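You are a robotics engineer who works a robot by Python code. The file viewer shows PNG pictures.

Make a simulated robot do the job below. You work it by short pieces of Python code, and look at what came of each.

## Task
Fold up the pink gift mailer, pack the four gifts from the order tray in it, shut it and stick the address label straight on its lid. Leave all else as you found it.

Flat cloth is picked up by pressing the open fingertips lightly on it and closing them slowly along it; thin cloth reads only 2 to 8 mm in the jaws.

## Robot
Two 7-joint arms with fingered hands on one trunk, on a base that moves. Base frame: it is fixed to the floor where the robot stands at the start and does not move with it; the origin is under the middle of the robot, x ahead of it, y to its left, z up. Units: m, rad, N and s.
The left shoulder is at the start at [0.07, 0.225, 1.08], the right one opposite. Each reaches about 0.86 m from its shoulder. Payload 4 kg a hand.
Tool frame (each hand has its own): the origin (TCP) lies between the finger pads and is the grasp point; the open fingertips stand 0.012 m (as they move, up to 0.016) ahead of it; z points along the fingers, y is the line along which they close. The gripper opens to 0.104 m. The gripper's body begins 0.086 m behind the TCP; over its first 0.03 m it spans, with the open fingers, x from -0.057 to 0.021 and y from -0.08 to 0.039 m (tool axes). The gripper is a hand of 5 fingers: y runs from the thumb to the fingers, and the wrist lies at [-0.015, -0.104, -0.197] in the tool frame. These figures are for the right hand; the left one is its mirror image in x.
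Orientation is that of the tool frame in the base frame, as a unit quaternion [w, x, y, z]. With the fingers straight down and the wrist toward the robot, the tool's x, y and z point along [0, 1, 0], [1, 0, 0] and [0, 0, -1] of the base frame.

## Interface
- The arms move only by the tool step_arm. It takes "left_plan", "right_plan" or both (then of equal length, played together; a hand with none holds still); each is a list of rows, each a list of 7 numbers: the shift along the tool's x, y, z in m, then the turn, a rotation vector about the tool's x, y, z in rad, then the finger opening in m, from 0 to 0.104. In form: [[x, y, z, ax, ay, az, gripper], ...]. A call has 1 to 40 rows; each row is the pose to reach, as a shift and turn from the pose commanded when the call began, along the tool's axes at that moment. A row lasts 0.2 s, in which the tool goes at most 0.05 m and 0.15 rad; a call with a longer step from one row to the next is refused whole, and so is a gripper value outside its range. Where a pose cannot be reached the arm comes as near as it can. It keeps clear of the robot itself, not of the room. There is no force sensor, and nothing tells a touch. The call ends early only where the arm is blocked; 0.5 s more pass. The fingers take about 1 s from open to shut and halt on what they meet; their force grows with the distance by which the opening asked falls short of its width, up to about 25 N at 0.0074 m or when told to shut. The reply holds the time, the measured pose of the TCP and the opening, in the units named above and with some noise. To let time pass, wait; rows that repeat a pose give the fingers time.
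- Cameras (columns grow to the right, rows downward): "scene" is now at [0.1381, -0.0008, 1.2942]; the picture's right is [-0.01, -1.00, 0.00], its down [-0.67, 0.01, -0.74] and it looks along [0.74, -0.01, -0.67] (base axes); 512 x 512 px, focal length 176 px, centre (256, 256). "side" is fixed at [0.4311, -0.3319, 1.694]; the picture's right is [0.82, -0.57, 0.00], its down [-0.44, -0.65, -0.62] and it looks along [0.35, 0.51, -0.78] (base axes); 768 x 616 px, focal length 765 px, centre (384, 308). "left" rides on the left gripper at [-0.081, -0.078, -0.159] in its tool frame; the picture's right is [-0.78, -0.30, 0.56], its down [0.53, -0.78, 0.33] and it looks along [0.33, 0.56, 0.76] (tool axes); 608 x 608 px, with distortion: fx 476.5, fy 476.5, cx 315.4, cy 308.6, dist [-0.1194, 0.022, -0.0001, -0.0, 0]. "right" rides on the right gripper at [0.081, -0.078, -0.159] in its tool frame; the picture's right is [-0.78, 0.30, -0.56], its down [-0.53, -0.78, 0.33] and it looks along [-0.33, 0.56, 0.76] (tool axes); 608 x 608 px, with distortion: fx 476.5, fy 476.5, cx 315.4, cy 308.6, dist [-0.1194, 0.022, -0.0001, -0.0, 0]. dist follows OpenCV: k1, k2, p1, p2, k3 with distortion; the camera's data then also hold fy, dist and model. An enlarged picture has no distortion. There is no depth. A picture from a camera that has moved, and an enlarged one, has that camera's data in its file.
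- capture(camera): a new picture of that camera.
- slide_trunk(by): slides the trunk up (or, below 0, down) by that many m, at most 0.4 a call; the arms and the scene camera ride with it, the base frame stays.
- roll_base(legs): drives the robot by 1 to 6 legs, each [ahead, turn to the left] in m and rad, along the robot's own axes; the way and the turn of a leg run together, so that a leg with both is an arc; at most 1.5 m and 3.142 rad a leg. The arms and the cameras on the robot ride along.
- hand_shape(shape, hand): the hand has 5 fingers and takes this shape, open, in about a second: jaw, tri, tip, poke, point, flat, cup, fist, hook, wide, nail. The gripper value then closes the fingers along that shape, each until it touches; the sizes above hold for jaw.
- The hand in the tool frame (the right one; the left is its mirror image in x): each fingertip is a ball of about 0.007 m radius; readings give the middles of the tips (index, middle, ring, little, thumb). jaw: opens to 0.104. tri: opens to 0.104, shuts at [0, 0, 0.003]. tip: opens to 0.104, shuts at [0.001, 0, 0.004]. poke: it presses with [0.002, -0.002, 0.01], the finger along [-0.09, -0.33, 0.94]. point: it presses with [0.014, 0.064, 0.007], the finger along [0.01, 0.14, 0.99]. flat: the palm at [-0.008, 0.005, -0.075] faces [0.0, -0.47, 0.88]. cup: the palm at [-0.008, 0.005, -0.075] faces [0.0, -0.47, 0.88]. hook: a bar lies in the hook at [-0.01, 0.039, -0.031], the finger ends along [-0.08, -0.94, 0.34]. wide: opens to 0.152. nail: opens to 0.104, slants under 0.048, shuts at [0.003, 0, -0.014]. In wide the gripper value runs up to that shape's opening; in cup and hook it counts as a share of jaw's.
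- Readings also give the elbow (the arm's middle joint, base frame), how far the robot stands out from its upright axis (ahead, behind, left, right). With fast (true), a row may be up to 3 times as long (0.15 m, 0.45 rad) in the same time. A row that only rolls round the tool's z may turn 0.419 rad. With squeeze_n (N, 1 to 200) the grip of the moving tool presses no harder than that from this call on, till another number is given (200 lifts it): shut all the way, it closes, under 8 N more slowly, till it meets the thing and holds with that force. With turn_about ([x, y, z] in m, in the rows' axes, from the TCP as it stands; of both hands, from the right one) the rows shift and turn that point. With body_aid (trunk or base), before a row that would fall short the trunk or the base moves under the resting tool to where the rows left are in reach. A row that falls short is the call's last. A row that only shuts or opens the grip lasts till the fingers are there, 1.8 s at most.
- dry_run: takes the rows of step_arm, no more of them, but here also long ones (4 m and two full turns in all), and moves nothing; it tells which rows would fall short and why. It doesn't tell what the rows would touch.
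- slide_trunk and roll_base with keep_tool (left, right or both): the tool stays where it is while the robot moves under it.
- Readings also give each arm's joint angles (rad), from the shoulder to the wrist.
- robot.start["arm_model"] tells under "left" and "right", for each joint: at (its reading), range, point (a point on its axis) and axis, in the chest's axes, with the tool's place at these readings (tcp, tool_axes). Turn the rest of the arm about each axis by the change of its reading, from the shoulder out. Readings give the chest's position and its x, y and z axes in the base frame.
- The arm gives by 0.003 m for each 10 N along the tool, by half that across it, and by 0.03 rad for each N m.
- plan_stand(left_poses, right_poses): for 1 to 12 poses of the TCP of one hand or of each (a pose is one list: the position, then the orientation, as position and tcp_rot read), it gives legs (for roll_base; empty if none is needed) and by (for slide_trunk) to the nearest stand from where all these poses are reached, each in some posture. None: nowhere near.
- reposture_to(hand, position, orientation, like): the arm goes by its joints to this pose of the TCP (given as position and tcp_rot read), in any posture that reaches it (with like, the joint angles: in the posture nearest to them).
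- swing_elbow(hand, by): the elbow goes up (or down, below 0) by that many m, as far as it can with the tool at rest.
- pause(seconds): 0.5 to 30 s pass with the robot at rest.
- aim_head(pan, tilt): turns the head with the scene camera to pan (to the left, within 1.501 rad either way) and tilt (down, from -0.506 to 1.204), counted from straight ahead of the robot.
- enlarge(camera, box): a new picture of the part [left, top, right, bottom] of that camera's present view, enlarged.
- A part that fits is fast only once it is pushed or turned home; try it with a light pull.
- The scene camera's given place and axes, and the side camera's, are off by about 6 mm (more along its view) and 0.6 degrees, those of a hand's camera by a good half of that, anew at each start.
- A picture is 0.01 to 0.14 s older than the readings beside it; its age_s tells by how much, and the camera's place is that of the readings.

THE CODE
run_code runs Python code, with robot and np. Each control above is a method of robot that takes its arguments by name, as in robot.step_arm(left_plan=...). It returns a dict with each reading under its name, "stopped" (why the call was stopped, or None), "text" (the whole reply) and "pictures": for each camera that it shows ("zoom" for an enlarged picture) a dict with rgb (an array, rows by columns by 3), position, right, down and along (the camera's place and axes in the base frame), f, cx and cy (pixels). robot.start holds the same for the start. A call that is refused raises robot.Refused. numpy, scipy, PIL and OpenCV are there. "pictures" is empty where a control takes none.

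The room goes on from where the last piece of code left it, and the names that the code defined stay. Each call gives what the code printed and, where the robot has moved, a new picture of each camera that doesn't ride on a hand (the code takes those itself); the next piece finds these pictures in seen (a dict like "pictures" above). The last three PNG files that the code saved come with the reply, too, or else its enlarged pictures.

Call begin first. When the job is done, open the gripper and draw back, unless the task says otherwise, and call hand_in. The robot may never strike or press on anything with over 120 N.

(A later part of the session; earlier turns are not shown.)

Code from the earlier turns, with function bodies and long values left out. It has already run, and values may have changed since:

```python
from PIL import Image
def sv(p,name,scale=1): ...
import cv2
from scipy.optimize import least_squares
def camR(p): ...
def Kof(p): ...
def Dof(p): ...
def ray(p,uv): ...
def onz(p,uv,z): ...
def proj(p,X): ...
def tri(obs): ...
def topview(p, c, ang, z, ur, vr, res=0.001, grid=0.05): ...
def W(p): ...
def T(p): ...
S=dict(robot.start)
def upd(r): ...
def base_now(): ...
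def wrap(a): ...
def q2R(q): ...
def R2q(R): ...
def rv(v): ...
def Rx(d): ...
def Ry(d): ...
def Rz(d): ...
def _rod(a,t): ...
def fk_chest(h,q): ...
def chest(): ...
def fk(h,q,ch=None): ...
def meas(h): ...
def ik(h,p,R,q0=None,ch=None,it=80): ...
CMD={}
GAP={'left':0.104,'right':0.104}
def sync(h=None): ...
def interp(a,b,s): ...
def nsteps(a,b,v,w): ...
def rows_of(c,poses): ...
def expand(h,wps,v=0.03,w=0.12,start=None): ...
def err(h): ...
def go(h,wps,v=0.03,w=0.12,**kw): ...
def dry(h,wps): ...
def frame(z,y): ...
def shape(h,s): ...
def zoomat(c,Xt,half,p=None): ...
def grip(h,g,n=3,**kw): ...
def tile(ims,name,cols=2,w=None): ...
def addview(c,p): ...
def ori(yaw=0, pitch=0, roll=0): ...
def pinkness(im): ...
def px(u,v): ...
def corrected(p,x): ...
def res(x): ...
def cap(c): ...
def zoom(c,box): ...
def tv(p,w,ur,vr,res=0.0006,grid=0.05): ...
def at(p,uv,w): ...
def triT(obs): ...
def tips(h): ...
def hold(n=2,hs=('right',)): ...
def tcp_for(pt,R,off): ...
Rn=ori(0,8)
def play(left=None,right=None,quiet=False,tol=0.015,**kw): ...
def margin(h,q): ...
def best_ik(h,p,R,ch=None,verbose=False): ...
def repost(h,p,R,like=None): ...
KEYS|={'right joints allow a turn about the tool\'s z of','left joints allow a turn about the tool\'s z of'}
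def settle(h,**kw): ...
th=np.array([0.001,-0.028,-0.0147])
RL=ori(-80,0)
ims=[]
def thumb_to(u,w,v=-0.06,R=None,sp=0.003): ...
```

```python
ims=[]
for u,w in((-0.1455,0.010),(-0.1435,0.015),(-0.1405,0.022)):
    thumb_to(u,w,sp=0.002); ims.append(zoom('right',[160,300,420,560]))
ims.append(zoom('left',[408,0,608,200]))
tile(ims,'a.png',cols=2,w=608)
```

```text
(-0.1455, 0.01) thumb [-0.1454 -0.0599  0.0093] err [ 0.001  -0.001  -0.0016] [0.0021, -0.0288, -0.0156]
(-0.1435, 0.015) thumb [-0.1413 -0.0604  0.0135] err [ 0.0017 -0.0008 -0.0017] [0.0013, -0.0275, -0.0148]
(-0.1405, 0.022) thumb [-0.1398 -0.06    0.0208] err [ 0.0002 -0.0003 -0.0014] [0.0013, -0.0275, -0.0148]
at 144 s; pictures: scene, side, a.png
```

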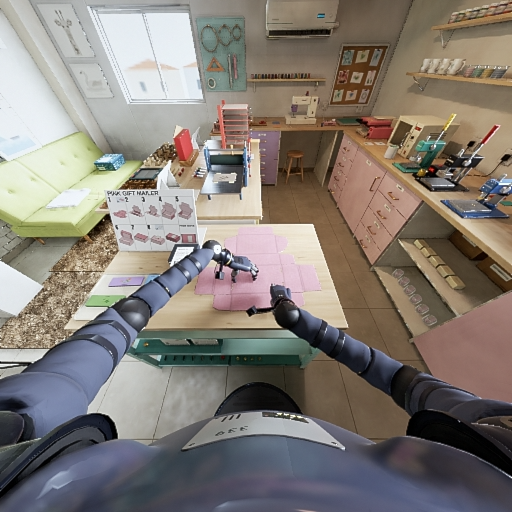

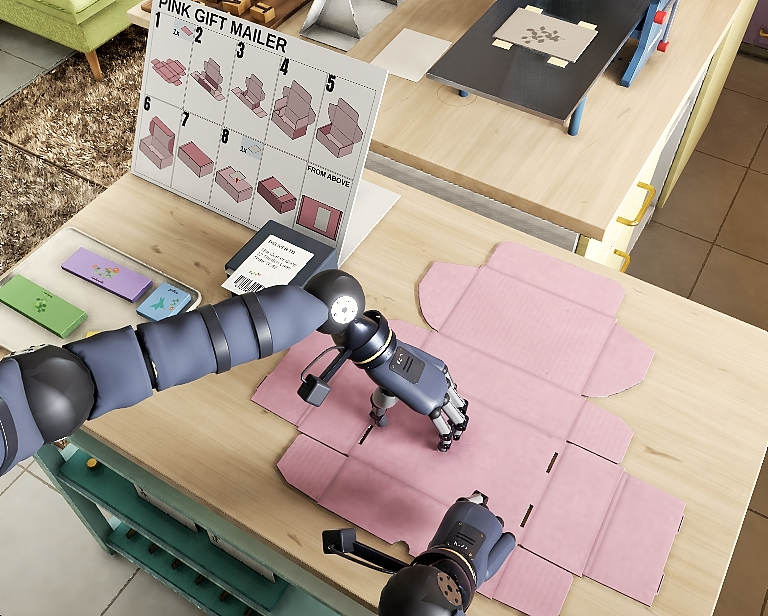

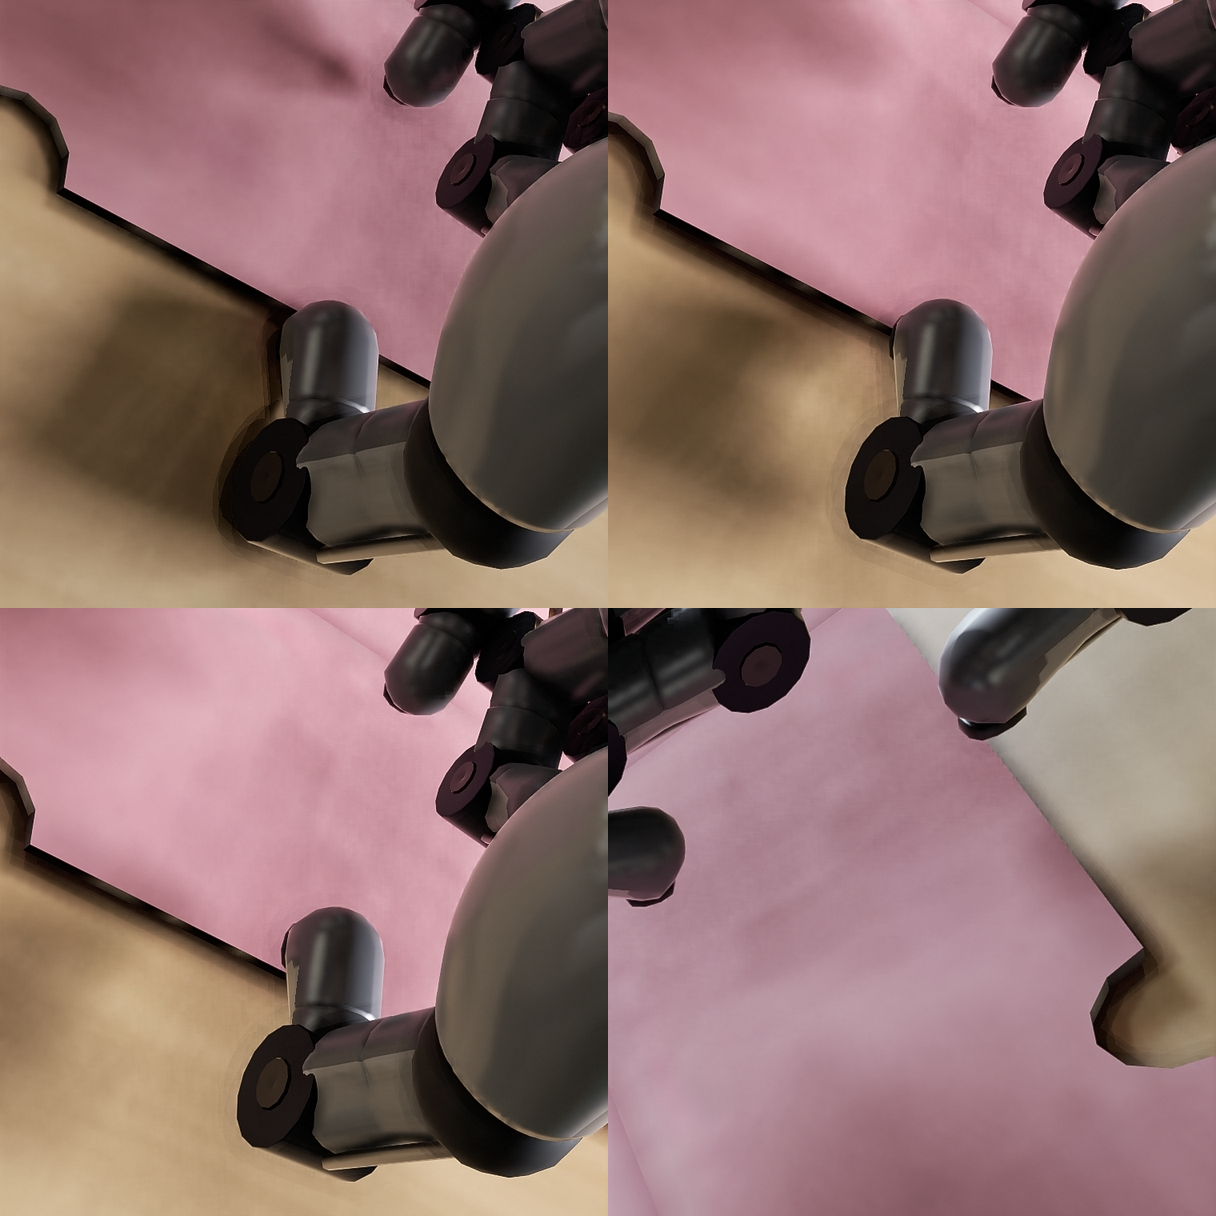

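```python
go('right',[(CMD['right'][0]+[-0.03,0,0.05],None)],quiet=True)
shape('right','jaw'); grip('right',0.05); print(S['right_fingertips'])
go('left',[([0.0,0.06,0.035],RL)],v=0.02,quiet=True)
RL=ori(-80,1.5)
go('left',[([0.01,0.0,0.035],RL)],v=0.02,quiet=True); settle('left')
go('left',[([0.01,0.0,0.016],RL)],v=0.01,quiet=True);go('left',[([0.01,0.0,0.009],RL)],v=0.003); print(tips('left'))
pz=zoom('scene',[180,200,340,330])
Image.fromarray(tv(pz,0.004,(-0.23,0.42),(-0.36,0.33),res=0.0007)).save('a.png')
```

```text
[[0.0063, 0.0321, 0.0035], [-0.0106, 0.0318, 0.0044], [-0.0274, 0.0328, 0.0007], [-0.042, 0.0337, -0.0117], [0.0002, -0.0331, 0.0033]]
left at [ 0.0094 -0.0009  0.0361] err [-0.0006 -0.0009  0.0011] [-0.0035 -0.0038  0.0009] gap 0.0703
left at [ 0.0097 -0.0028  0.0148] err [-0.0003 -0.0028  0.0058] [ 0.0044 -0.0048  0.0029] gap 0.0695
[[ 0.0106 -0.0449  0.0127]
 [ 0.0285 -0.0426  0.0114]
 [ 0.0438 -0.04    0.016 ]
 [ 0.0591 -0.038   0.0294]
 [ 0.002   0.0399  0.0103]]
at 153 s; pictures: scene, side, a.png
```

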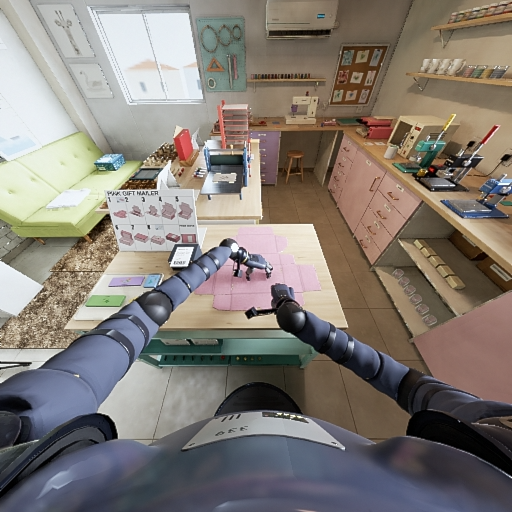

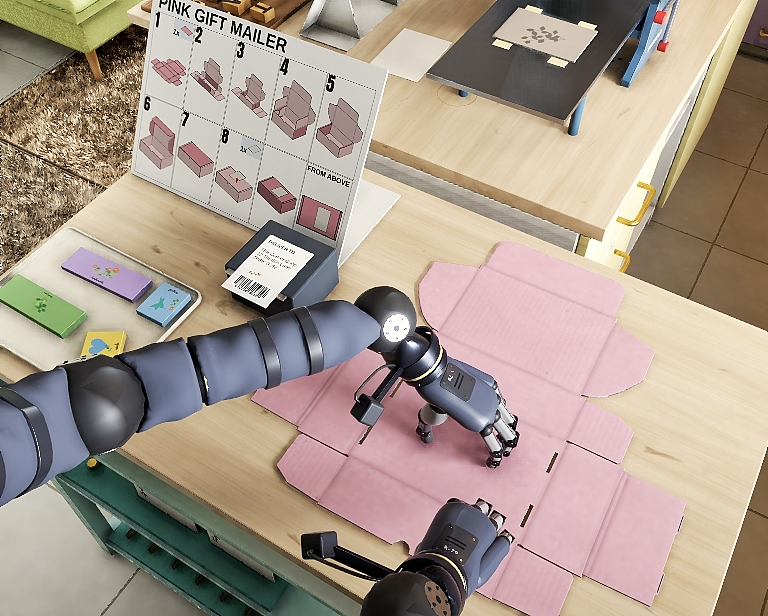

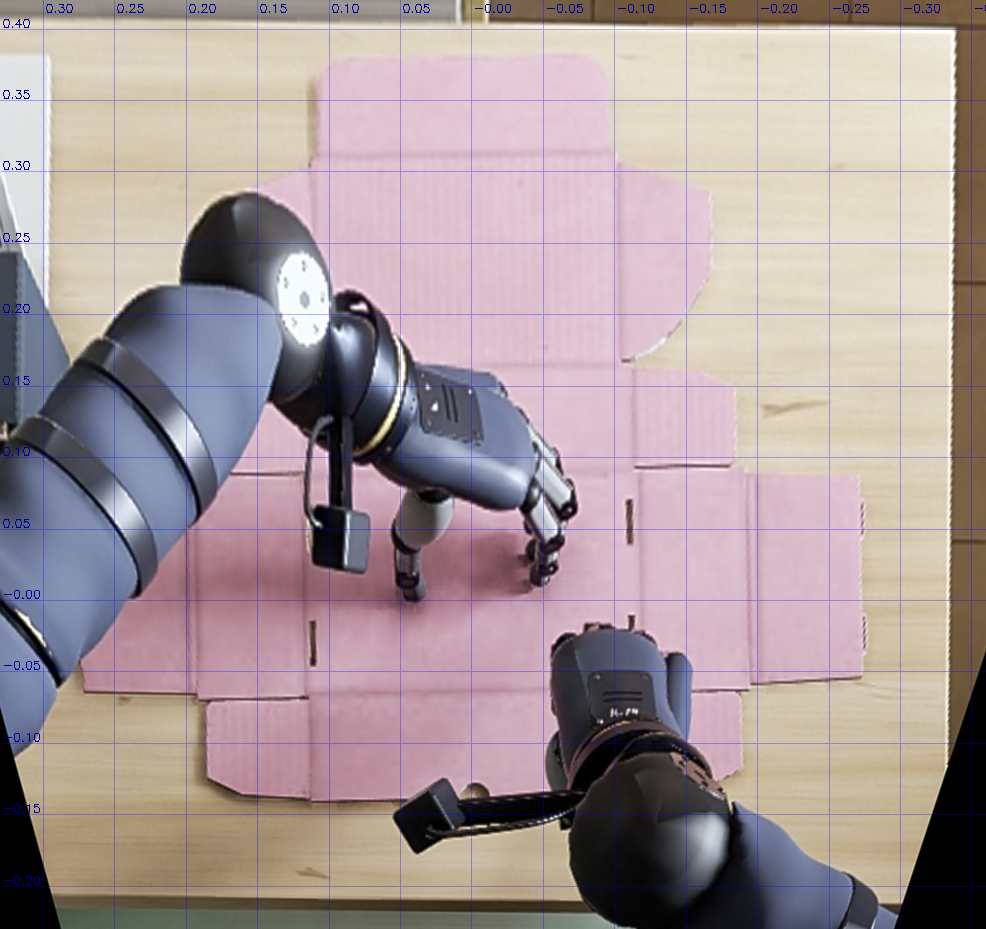

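```python
th=np.array([0.0002,-0.0331,0.0033]); Rn=ori(0,20)
go('right',[(tcp_for([-0.155,-0.03,0.025],Rn,th),Rn)],v=0.02,quiet=True); settle('right')
ims=[]
thumb_to(-0.152,0.009,v=-0.03)
thumb_to(-0.146,0.0065,v=-0.03)
thumb_to(-0.140,0.0065,v=-0.03,sp=0.002); ims.append(zoom('right',[130,270,390,530]))
for u,w in((-0.139,0.010),(-0.1375,0.015),(-0.1345,0.022)):
    thumb_to(u,w,v=-0.03,sp=0.002); ims.append(zoom('right',[130,270,390,530]))
tile(ims,'a.png',cols=2,w=608)
```

```text
right at [-0.1237 -0.0301  0.0394] err [ 0.0013  0.0001 -0.    ] [ 0.0016  0.001  -0.0004] gap 0.0504
(-0.152, 0.009) thumb [-0.149  -0.0308  0.0099] err [ 0.003  -0.0009  0.0009] [0.0002, -0.0331, 0.0033]
(-0.146, 0.0065) thumb [-0.1444 -0.031   0.01  ] err [ 0.0017 -0.001   0.0034] [0.0002, -0.0331, 0.0033]
(-0.14, 0.0065) thumb [-0.1387 -0.0306  0.0109] err [0.0029 0.0004 0.0038] [-0.0007, -0.0344, 0.0024]
(-0.139, 0.01) thumb [-0.1392 -0.0301  0.01  ] err [ 0.0016 -0.0002  0.0005] [0.0004, -0.0349, 0.0034]
(-0.1375, 0.015) thumb [-0.1342 -0.0299  0.0175] err [0.0038 0.0001 0.0018] [0.0003, -0.0333, 0.0025]
(-0.1345, 0.022) thumb [-0.1336 -0.0307  0.0232] err [ 0.0014 -0.0007  0.0004] [0.0003, -0.0333, 0.0025]
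at 164 s; pictures: scene, side, a.png
```

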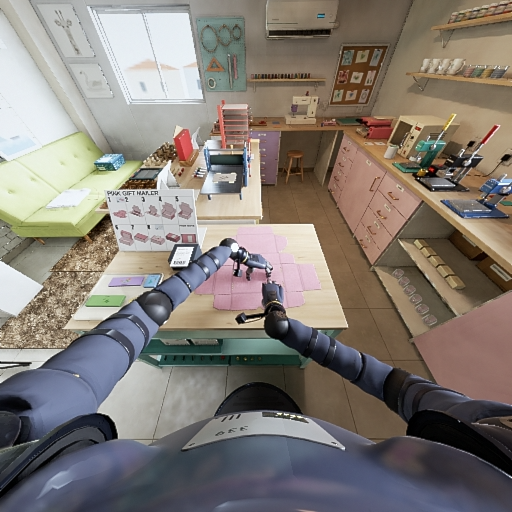

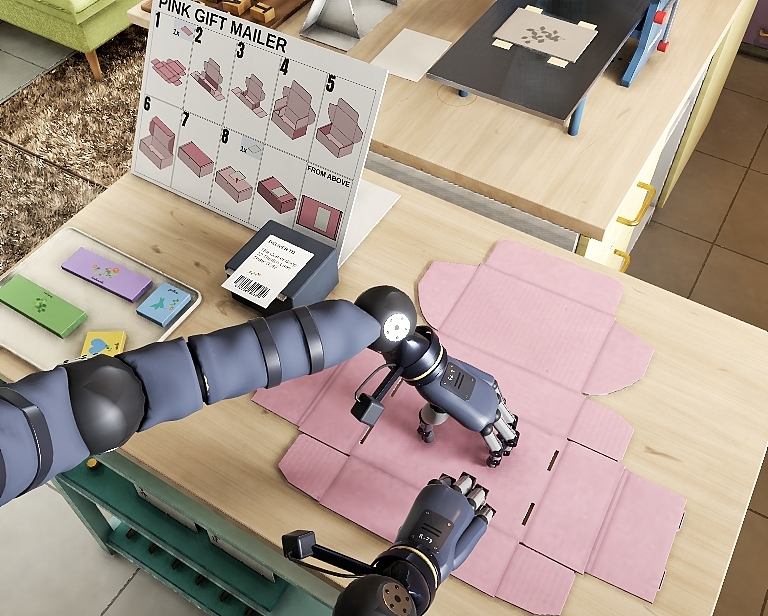

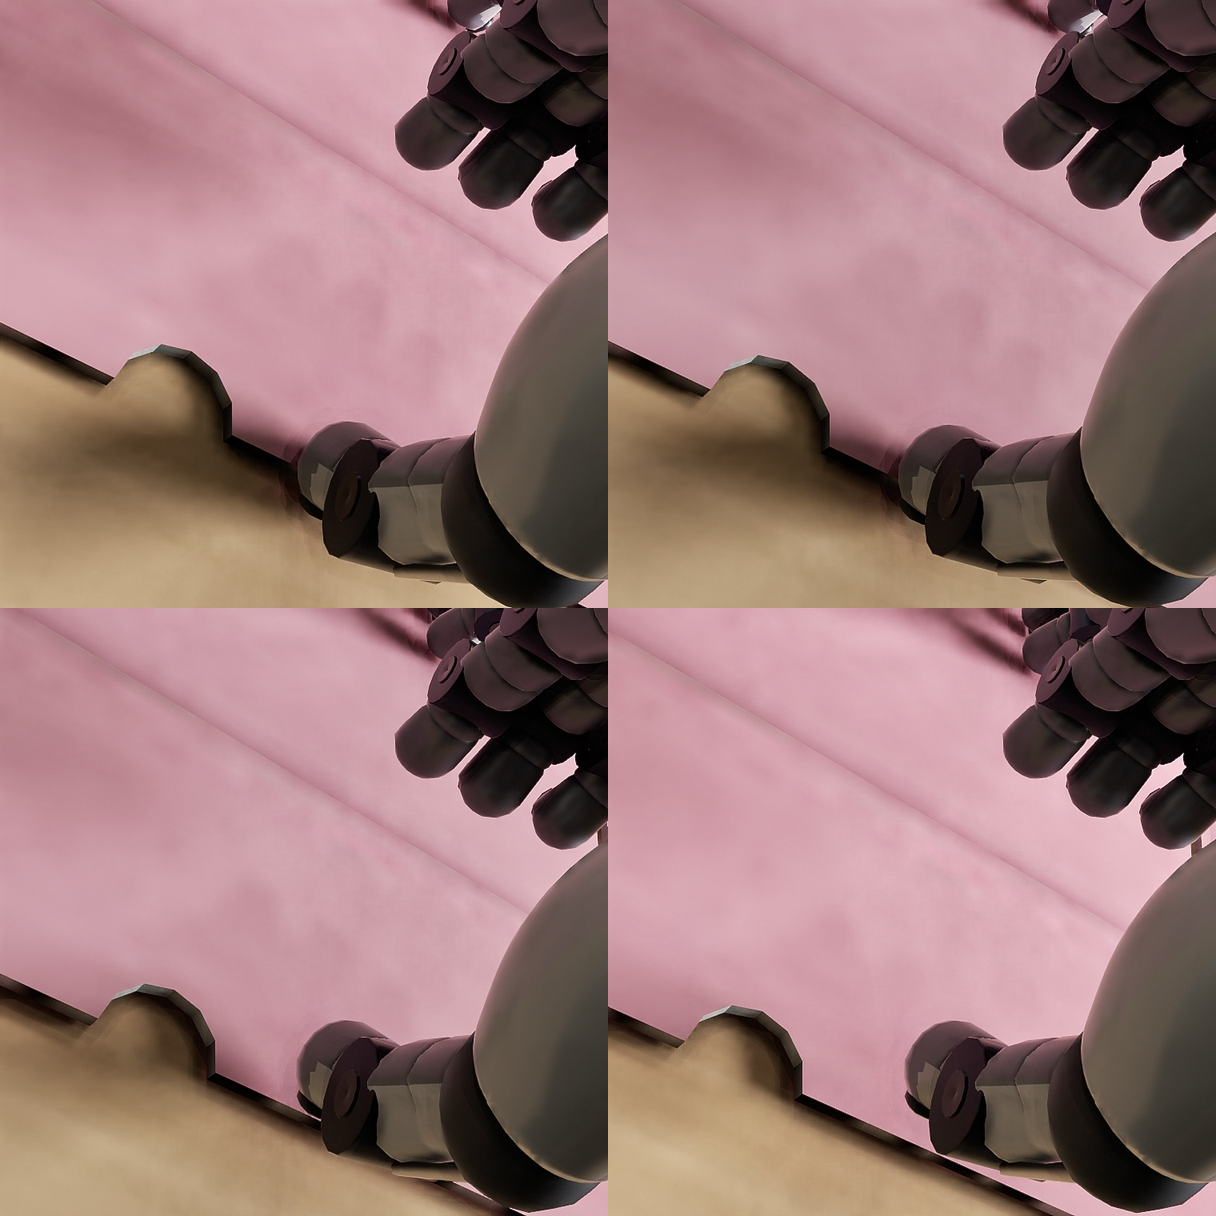

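```python
go('right',[(CMD['right'][0]+[-0.04,0,0.05],None)],quiet=True)
shape('right','poke'); GAP['right']=0.0; print(S['right_fingertips'])
ix=np.array(S['right_fingertips'][0]); Rn=ori(20,45)
def index_to(u,w,v=-0.03,R=None,sp=0.003,h='right'):
    R=Rn if R is None else R
    go(h,[(tcp_for([u,v,w],R,ix),R)],v=sp,quiet=True); print((u,w),'index',tips(h)[0],'err',err(h)[0],S[h+'_fingertips'][0])
print(dry('right',[(tcp_for([-0.155,-0.03,0.025],Rn,ix),Rn)])[:200])
go('right',[(tcp_for([-0.155,-0.03,0.04],Rn,ix),Rn)],v=0.02,quiet=True); settle('right')
ims=[]
index_to(-0.150,0.009,sp=0.008)
index_to(-0.146,0.006)
index_to(-0.139,0.006,sp=0.002); ims.append(zoom('right',[180,240,440,500]))
for u,w in((-0.138,0.010),(-0.1365,0.015),(-0.1335,0.022)):
    index_to(u,w,sp=0.002); ims.append(zoom('right',[180,240,440,500]))
tile(ims,'a.png',cols=2,w=608)
```

```text
[[0.0004, 0.0044, 0.0043], [-0.0086, -0.0038, -0.042], [-0.0249, -0.0079, -0.0519], [-0.0385, -0.0086, -0.0564], [0.0121, -0.0001, -0.0377]]
every row is in reach
right fingertips at the last pose, as now bent (base frame): [[0.641, -0.096, 0.846], [0.62, -0.131, 0.873], [0.625, -0.149, 0.878], [0.631, -0.162, 0.88], [0.609, -0.112, 0.873]
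right at [-0.1615 -0.0317  0.0404] err [-0.0008  0.0008  0.0005] [0.0045 0.0014 0.0005] gap 0.0
(-0.15, 0.009) index [-0.1567 -0.0284  0.0066] err [-0.0029  0.0011 -0.001 ] [0.0021, 0.0011, 0.0029]
(-0.146, 0.006) index [-0.1523 -0.0288  0.0035] err [-0.0017  0.0009  0.0004] [0.0022, -0.0006, 0.0034]
(-0.139, 0.006) index [-0.1466 -0.03    0.0041] err [-0.0031 -0.0003  0.001 ] [0.0022, -0.0006, 0.0034]
(-0.138, 0.01) index [-0.1473 -0.0289  0.0064] err [-0.0028  0.0015 -0.001 ] [0.0022, -0.0019, 0.0017]
(-0.1365, 0.015) index [-0.1443 -0.0293  0.01  ] err [-0.0013  0.0011 -0.0024] [0.0022, -0.0019, 0.0017]
(-0.1335, 0.022) index [-0.1397 -0.0264  0.019 ] err [-0.0013  0.002  -0.0005] [0.0036, -0.0002, 0.0032]
at 176 s; pictures: scene, side, a.png
```

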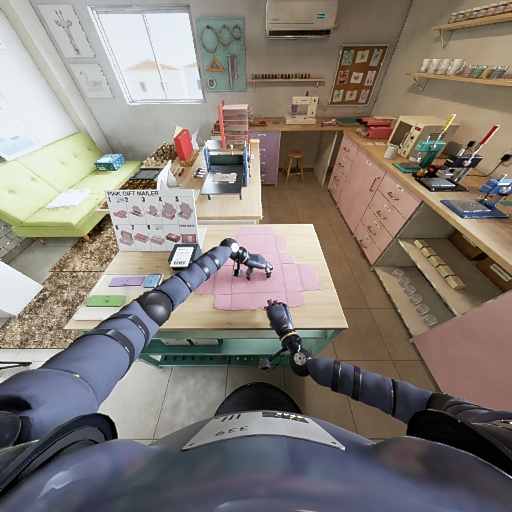

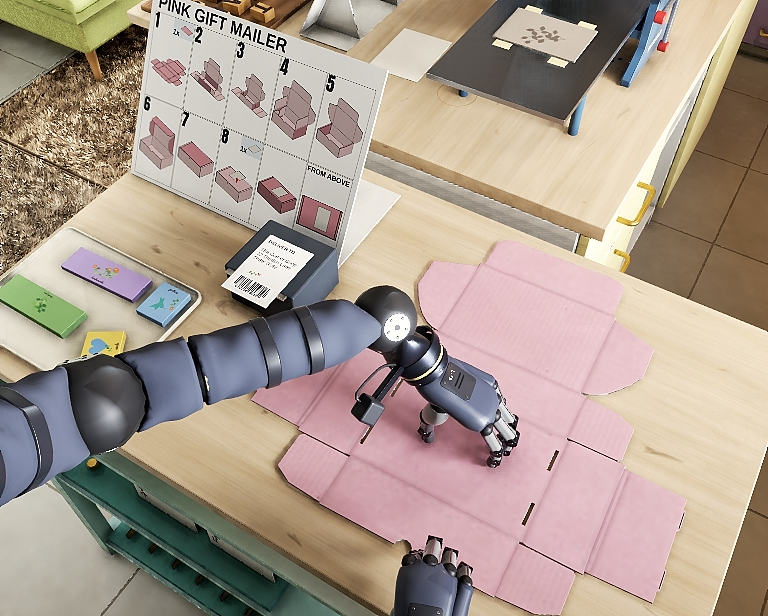

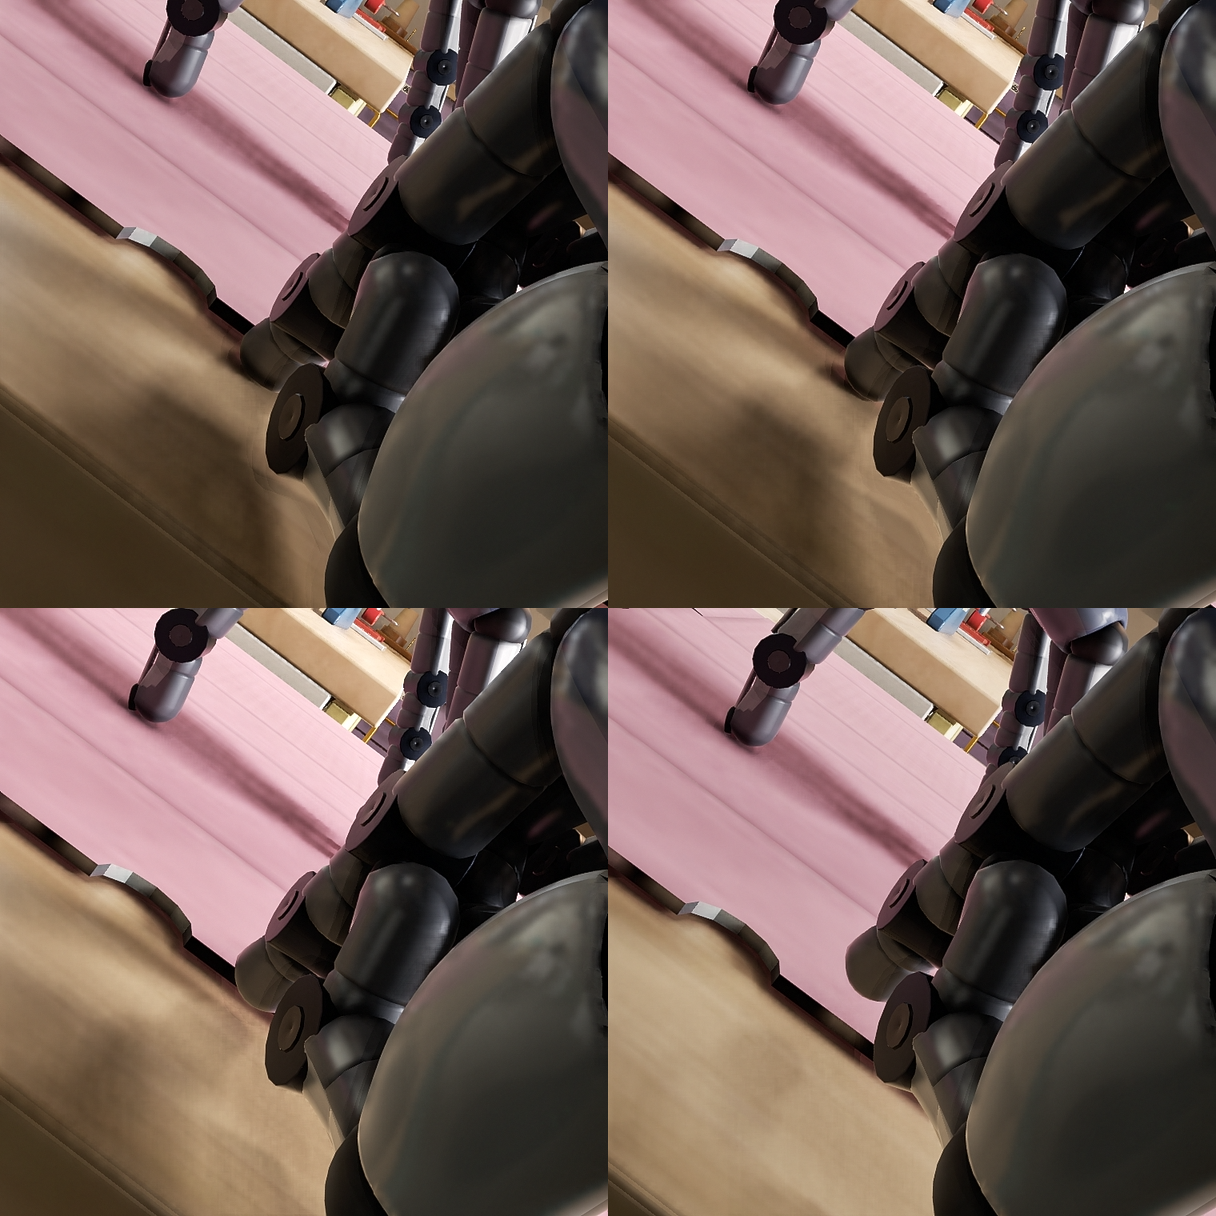

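```python
ix=np.array([0.0022,-0.0008,0.003])
index_to(-0.155,0.02,sp=0.01); settle('right')
ims=[]
index_to(-0.150,0.006,sp=0.005)
index_to(-0.144,0.005)
index_to(-0.140,0.005,sp=0.002);
index_to(-0.136,0.005,sp=0.002); ims.append(zoom('right',[180,240,440,500]))
for u,w in((-0.135,0.009),(-0.1335,0.014),(-0.1305,0.021)):
    index_to(u,w,sp=0.002); ims.append(zoom('right',[180,240,440,500]))
tile(ims,'a.png',cols=2,w=608)
```

```text
(-0.155, 0.02) index [-0.1574 -0.0271  0.0192] err [-0.0025  0.0014 -0.0011] [0.0036, -0.0002, 0.0032]
right at [-0.1546 -0.0332  0.0233] err [ 0.0011 -0.0006  0.0006] [ 0.0036 -0.0004 -0.0009] gap 0.0
(-0.15, 0.006) index [-0.1497 -0.027   0.0071] err [0.0003 0.0015 0.0008] [0.0036, -0.0002, 0.0032]
(-0.144, 0.005) index [-0.1437 -0.0292  0.0051] err [0.0003 0.0017 0.0001] [0.0013, -0.0011, 0.0028]
(-0.14, 0.005) index [-0.1436 -0.0275  0.0053] err [-0.0021  0.0015  0.0005] [0.0036, -0.0017, 0.0024]
(-0.136, 0.005) index [-0.1377 -0.031   0.0059] err [-0.0012 -0.0006  0.0011] [0.002, -0.0014, 0.0027]
(-0.135, 0.009) index [-0.1306 -0.0302  0.0135] err [ 0.0007 -0.0017  0.0026] [0.0024, 0.0033, 0.0045]
(-0.1335, 0.014) index [-0.1297 -0.0295  0.0166] err [0.002  0.0001 0.001 ] [0.002, 0.0016, 0.0032]
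(-0.1305, 0.021) index [-0.1264 -0.0297  0.0226] err [ 0.0023 -0.0001  0.    ] [0.002, 0.0016, 0.0032]
at 184 s; pictures: scene, side, a.png
```

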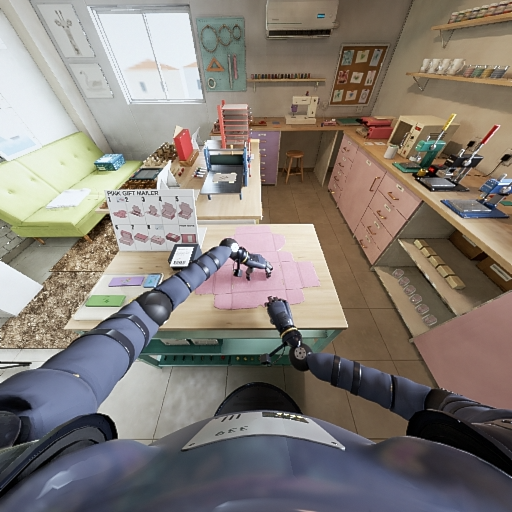

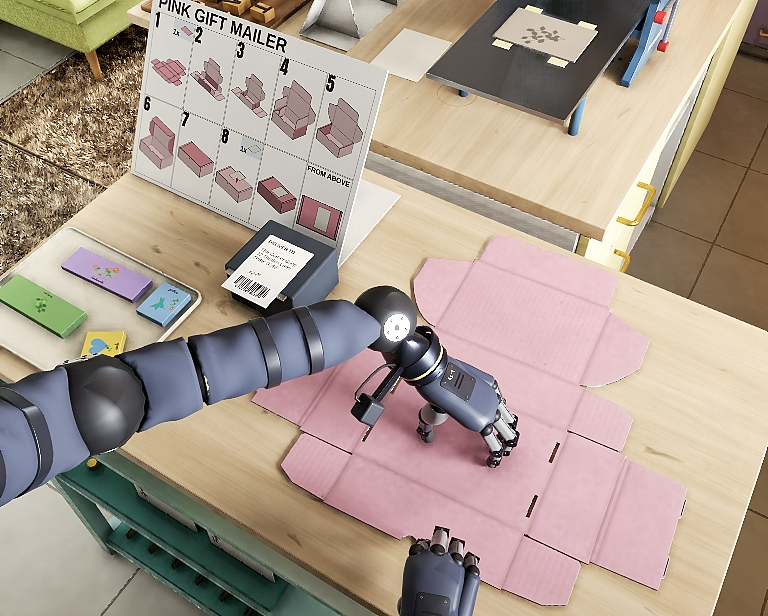

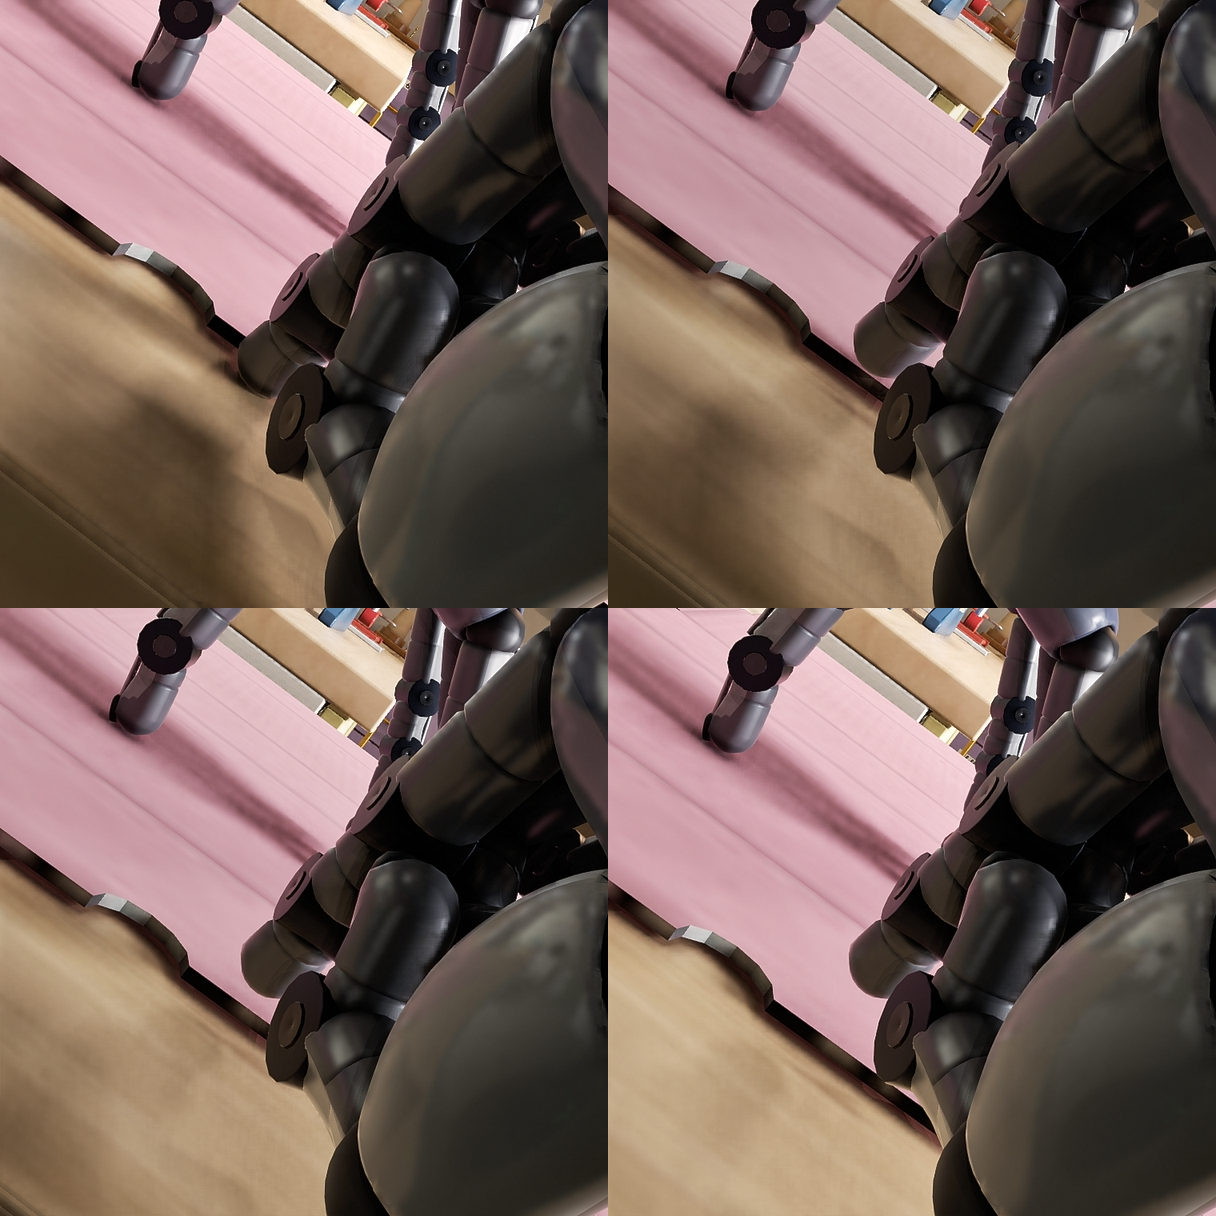

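```python
play(left=expand('left',[(CMD['left'][0]+[0,0,0.05],None),([-0.05,0.26,0.2],ori(-50,10))],v=0.035),right=expand('right',[(CMD['right'][0]+[0,0,0.05],None),([-0.1,-0.3,0.18],ori(40,10))],v=0.035))
shape('left','jaw');shape('right','jaw');GAP['left']=GAP['right']=0.104
WT=0.0035
# blank model; each panel: parent, hinge point/dir in flat coordinates, polygon in flat coordinates
def mir(poly): return [(a,-b) for a,b in poly]
earF=[(-0.080,0.115),(-0.080,0.187),(-0.132,0.187),(-0.145,0.163),(-0.149,0.115)]
earB=[(-a,b) for a,b in earF]
side=[(-0.077,0.118),(-0.077,0.194),(0.077,0.194),(0.077,0.118)]
rim=[(-0.0735,0.194),(-0.0735,0.2),(0.0735,0.2),(0.0735,0.194)]
inner=[(-0.0735,0.2),(-0.071,0.2725),(-0.055,0.2725),(-0.053,0.276),(-0.028,0.276),(-0.026,0.2725),(0.026,0.2725),(0.028,0.276),(0.053,0.276),(0.055,0.2725),(0.071,0.2725),(0.0735,0.2)]
flap=[(0.153,0.107),(0.156,0.122),(0.167,0.139),(0.188,0.156),(0.217,0.172),(0.27,0.172),(0.292,0.107)]
PAN={'floor':(None,None,None,[(-0.076,-0.118),(-0.076,0.118),(0.076,0.118),(0.076,-0.118)]),
'F':('floor',(-0.076,0),(-1,0),[(-0.076,0.1145),(-0.151,0.1145),(-0.151,0.011),(-0.141,0.0),(-0.151,-0.011),(-0.151,-0.1145),(-0.076,-0.1145)]),
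'B':('floor',(0.076,0),(1,0),[(0.076,0.1145),(0.152,0.1145),(0.152,-0.1145),(0.076,-0.1145)]),
'lid':('B',(0.152,0),(1,0),[(0.152,0.107),(0.3,0.107),(0.3,-0.107),(0.152,-0.107)]),
'tuck':('lid',(0.3,0),(1,0),[(0.3,0.101),(0.35,0.101),(0.363,0.095),(0.368,0.081),(0.368,-0.081),(0.363,-0.095),(0.35,-0.101),(0.3,-0.101)])}
for s,sg,f in(('L',1,lambda p:p),('R',-1,mir)):
    PAN['eF'+s]=('F',(0,0.115*sg),(0,sg),f(earF));PAN['eB'+s]=('B',(0,0.115*sg),(0,sg),f(earB))
    PAN['S'+s]=('floor',(0,0.118*sg),(0,sg),f(side));PAN['r'+s]=('S'+s,(0,0.194*sg),(0,sg),f(rim));PAN['i'+s]=('r'+s,(0,0.2*sg),(0,sg),f(inner))
    PAN['f'+s]=('lid',(0,0.107*sg),(0,sg),f(flap))
ST={k:0.0 for k in PAN if k!='floor'}; ST.update(u=0.012,v=0.002,yaw=4.0)
def xf(st,name):
    par,hp,hd,_=PAN[name]
    if par is None: return Rz(st['yaw']),np.array([st['u'],st['v'],WT])
    R,t=xf(st,par); hp=np.array([hp[0],hp[1],0.]);ax=np.cross([hd[0],hd[1],0],[0,0,1.]);Ri=_rod(ax,np.radians(st[name]))
    return R@Ri,R@(hp-Ri@hp)+t
def PP(name,a,b,n=0,st=None):
    R,t=xf(st or ST,name); return R@np.array([a,b,n])+t
def poly3(st,name):
    R,t=xf(st,name); return np.c_[np.array(PAN[name][3]),np.zeros(len(PAN[name][3]))]@R.T+t
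SLOTS=[[(a-0.0155,b-0.002),(a+0.0155,b-0.002),(a+0.0155,b+0.002),(a-0.0155,b+0.002)] for a in(-0.0405,0.0405) for b in(-0.1118,0.1118)]
def overlay(p,st=None,col=(0,90,255)):
    st=st or ST; im=np.ascontiguousarray(np.asarray(p['rgb']).astype(np.uint8)).copy(); ov=im.copy()
    R,t=xf(st,'floor')
    for P3 in [poly3(st,n) for n in PAN]+[np.c_[np.array(s),np.zeros(4)]@R.T+t for s in SLOTS]:
        Q=np.concatenate([np.linspace(P3[i],P3[(i+1)%len(P3)],4) for i in range(len(P3))])
        if (((W(Q)-p['position'])@np.array(p['along']))<0.03).any(): continue
        uv=proj(p,W(Q))-0.5
        if np.abs(uv).max()>3000: continue
        cv2.polylines(ov,[np.round(uv*16).astype(np.int32)],True,col,1,cv2.LINE_AA,4)
    return cv2.addWeighted(im,0.35,ov,0.65,0)
def fitpts(obs,free,st=None,verbose=True):
    # obs: (picture, panel, (a,b) flat coordinates, pixel)
    st=dict(st or ST); sc=np.array([0.001 if k in'uv' else 1 for k in free])
    def f(x):
        s=dict(st); s.update(zip(free,x*sc))
        return np.concatenate([proj(p,W(PP(n,a[0],a[1],st=s)))[0]-uv for p,n,a,uv in obs]+[0.002*(x-x0)])
    x0=np.array([st[k] for k in free])/sc
    r=least_squares(f,x0); st.update(zip(free,[float(a) for a in r.x*sc]))
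    if verbose: print({k:round(st[k],4 if k in'uv' else 1) for k in free},'res',np.round(r.fun[:2*len(obs)],1))
    return st
def views():
    global VS,VD
    c=np.array([ST['u']+0.04,ST['v'],0.03])
    VS=zoomat('scene',c,68); VD=zoomat('side',c,250); return VS,VD
def fitflat(ps,names,rng=0.03,ar=8):
    # planar pose from the pink mask of the panels that lie flat
    res=0.001;u0,v0=ST['u'],ST['v'];ur=(u0-0.25,u0+0.45);vr=(v0-0.35,v0+0.35)
    E=0
    for p in ps:
        t=tv(p,WT,ur,vr,res=res,grid=0); k=pinkness(t); f=t.astype(float)
        pink=(k>0.05); wood=(k<0.0)&(f[...,0]-f[...,2]>25)
        E=E+cv2.GaussianBlur(pink.astype(np.float32)-wood.astype(np.float32),(0,0),1.0)
    from scipy.ndimage import map_coordinates
    from scipy.optimize import minimize
    m=np.zeros((700,700),np.uint8);ma=m.copy()
    def fill(m,poly,val): cv2.fillPoly(m,[np.round((np.array([(0.35-b,0.45-a) for a,b in poly])/res)*16).astype(np.int32)],val,cv2.LINE_8,4)
    for n in PAN: fill(ma,PAN[n][3],1)
    for n in names: fill(m,PAN[n][3],1)
    for s in SLOTS: fill(m,s,0);fill(ma,s,0)
    ker=np.ones((9,9),np.uint8)
    out=(cv2.dilate(m,ker)>0)&(ma==0); ins=(m>0)&(cv2.dilate((ma==0).astype(np.uint8),ker)>0)
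    yy,xx=np.nonzero(out|ins); sg=np.where(ins[yy,xx],1.,-1.); A=np.c_[0.45-yy*res,0.35-xx*res]
    def sc(x):
        c,s=np.cos(np.radians(x[2])),np.sin(np.radians(x[2]))
        u=u0+x[0]/1000+c*A[:,0]-s*A[:,1];v=v0+x[1]/1000+s*A[:,0]+c*A[:,1]
        return -np.mean(sg*map_coordinates(E,[(ur[1]-u)/res,(vr[1]-v)/res],order=1))
    g=np.arange(-rng*1000,rng*1000+1,5)
    cand=min(((sc([a,b,ST['yaw']+c]),a,b,ST['yaw']+c) for a in g for b in g for c in np.arange(-ar,ar+.1,2)))
    r=minimize(sc,cand[1:],method='Nelder-Mead',options=dict(initial_simplex=np.array(cand[1:])+np.vstack([np.zeros(3),np.diag([2,2,1])])))
    ST.update(u=u0+r.x[0]/1000,v=v0+r.x[1]/1000,yaw=float(r.x[2])); print('pose',round(ST['u'],4),round(ST['v'],4),round(ST['yaw'],2),'score',round(-r.fun,2))
views(); fitflat([VS,VD],list(PAN),rng=0.015,ar=4)
Image.fromarray(overlay(VD)).save('a.png');Image.fromarray(overlay(VS)).resize((900,900),Image.LANCZOS).save('b.png')
```

```text
left at [-0.0527  0.2589  0.1996] err [-0.0027 -0.0011 -0.0004] [ 0.0012 -0.0113 -0.0052] gap 0.0697
right at [-0.1013 -0.2988  0.1791] err [-0.0013  0.0012 -0.0009] [0.0013 0.0019 0.002 ] gap 0.0
pose 0.0225 0.0022 3.38 score 1.42
at 191 s; pictures: scene, side, a.png, b.png
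```

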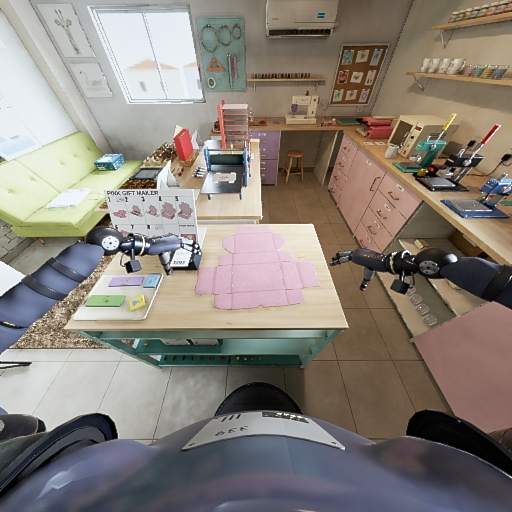

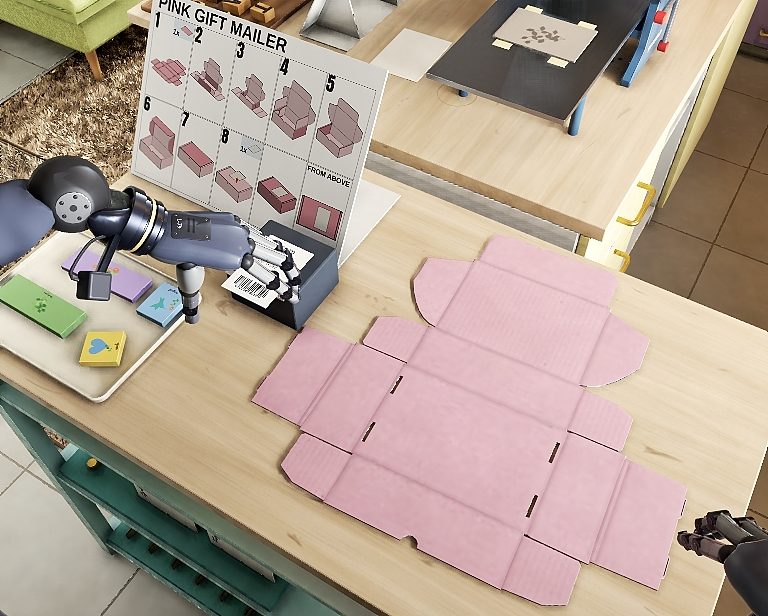

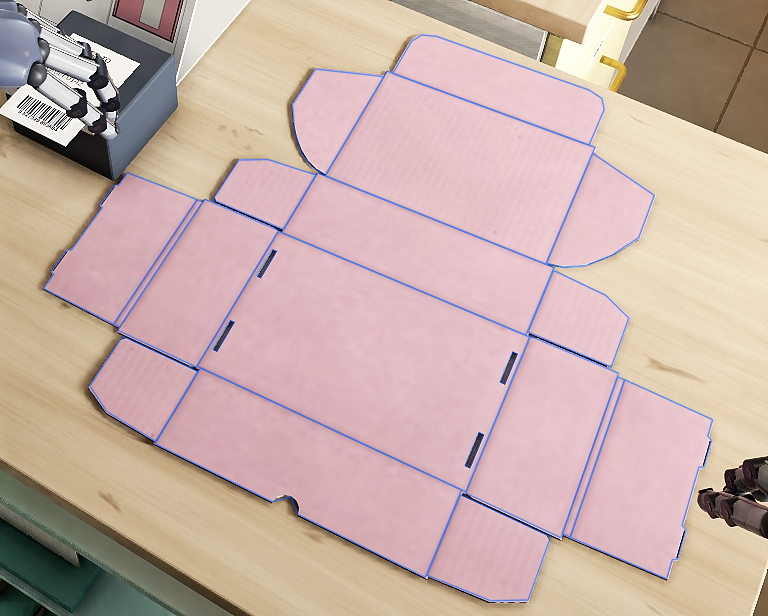

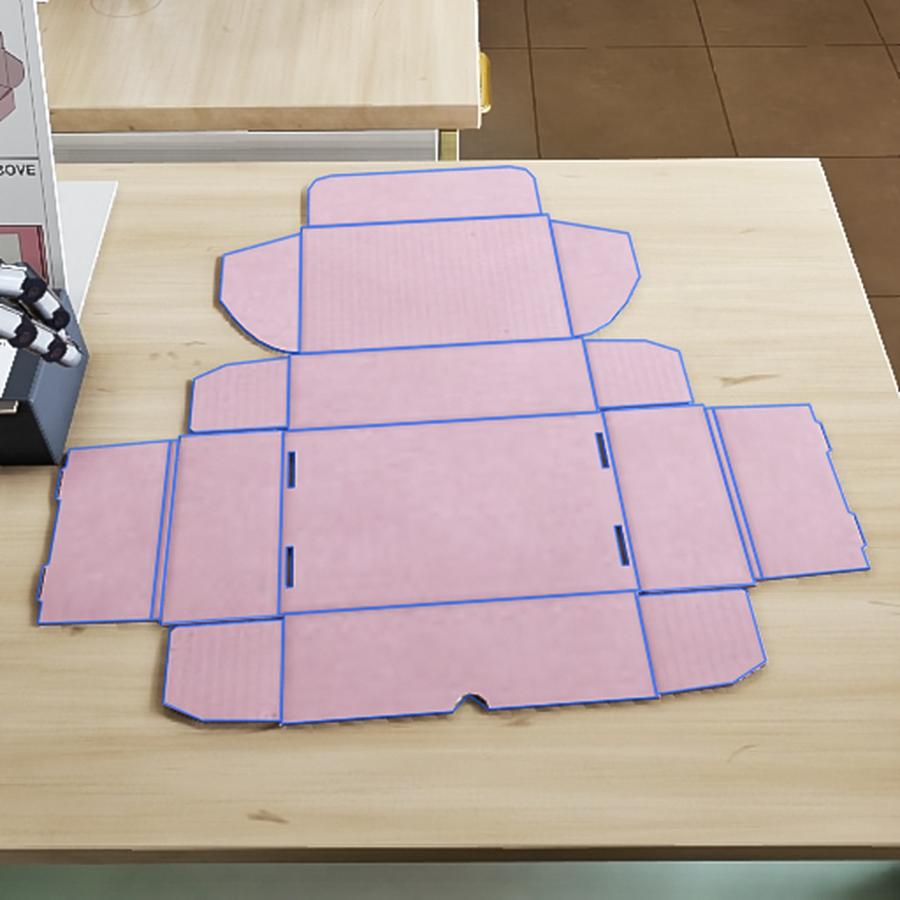

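```python
print(S['left_fingertips'])
def press(h,u,v,R,depth=0.003,top=0.06,**kw):
    # open jaw: thumb, index and middle pads down on the card
    go(h,[([u,v,top],R)],v=0.04,quiet=True); go(h,[([u,v,0.028],R)],v=0.02,quiet=True); settle(h,quiet=True)
    go(h,[([u,v,0.016],R)],v=0.01,quiet=True); go(h,[([u,v,0.0125-depth],R)],v=0.003); print(tips(h)[:,2])
RL=ori(-70,1)
print(dry('left',[([0.02,0.0,0.1],RL),([0.02,0,0.012],RL),([-0.1,-0.03,0.012],RL)])[:100])
go('left',[([0.02,0.0,0.14],RL)],v=0.04,quiet=True)
press('left',0.02,0.0,RL,depth=0.002)
go('left',[([-0.04,-0.015,0.0105],Rz(-2)@RL)],v=0.01)
ST.update(u=ST['u']-0.06,v=ST['v']-0.015,yaw=ST['yaw']-2)
views(); fitflat([VS,VD],list(PAN),rng=0.04,ar=8)
Image.fromarray(overlay(VD)).save('a.png')
```

```text
[[-0.006, 0.059, 0.0028], [0.0116, 0.059, 0.004], [0.0268, 0.0586, 0.0011], [0.0433, 0.0572, -0.0188], [-0.0006, -0.0593, 0.0013]]
every row is in reach
left fingertips at the last pose, as now bent (base frame): [[0.725, -0.122, 0
left at [0.0227 0.0005 0.0131] err [0.0027 0.0005 0.0026] [-0.0063 -0.0112 -0.0033] gap 0.096
[0.0119 0.0108 0.0151 0.0338 0.0102]
left at [-0.0354 -0.0147  0.0122] err [0.0046 0.0003 0.0017] [-0.0022 -0.0076 -0.0008] gap 0.092
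pose 0.0226 0.0021 3.37 score 1.23
at 207 s; pictures: scene, side, a.png
```

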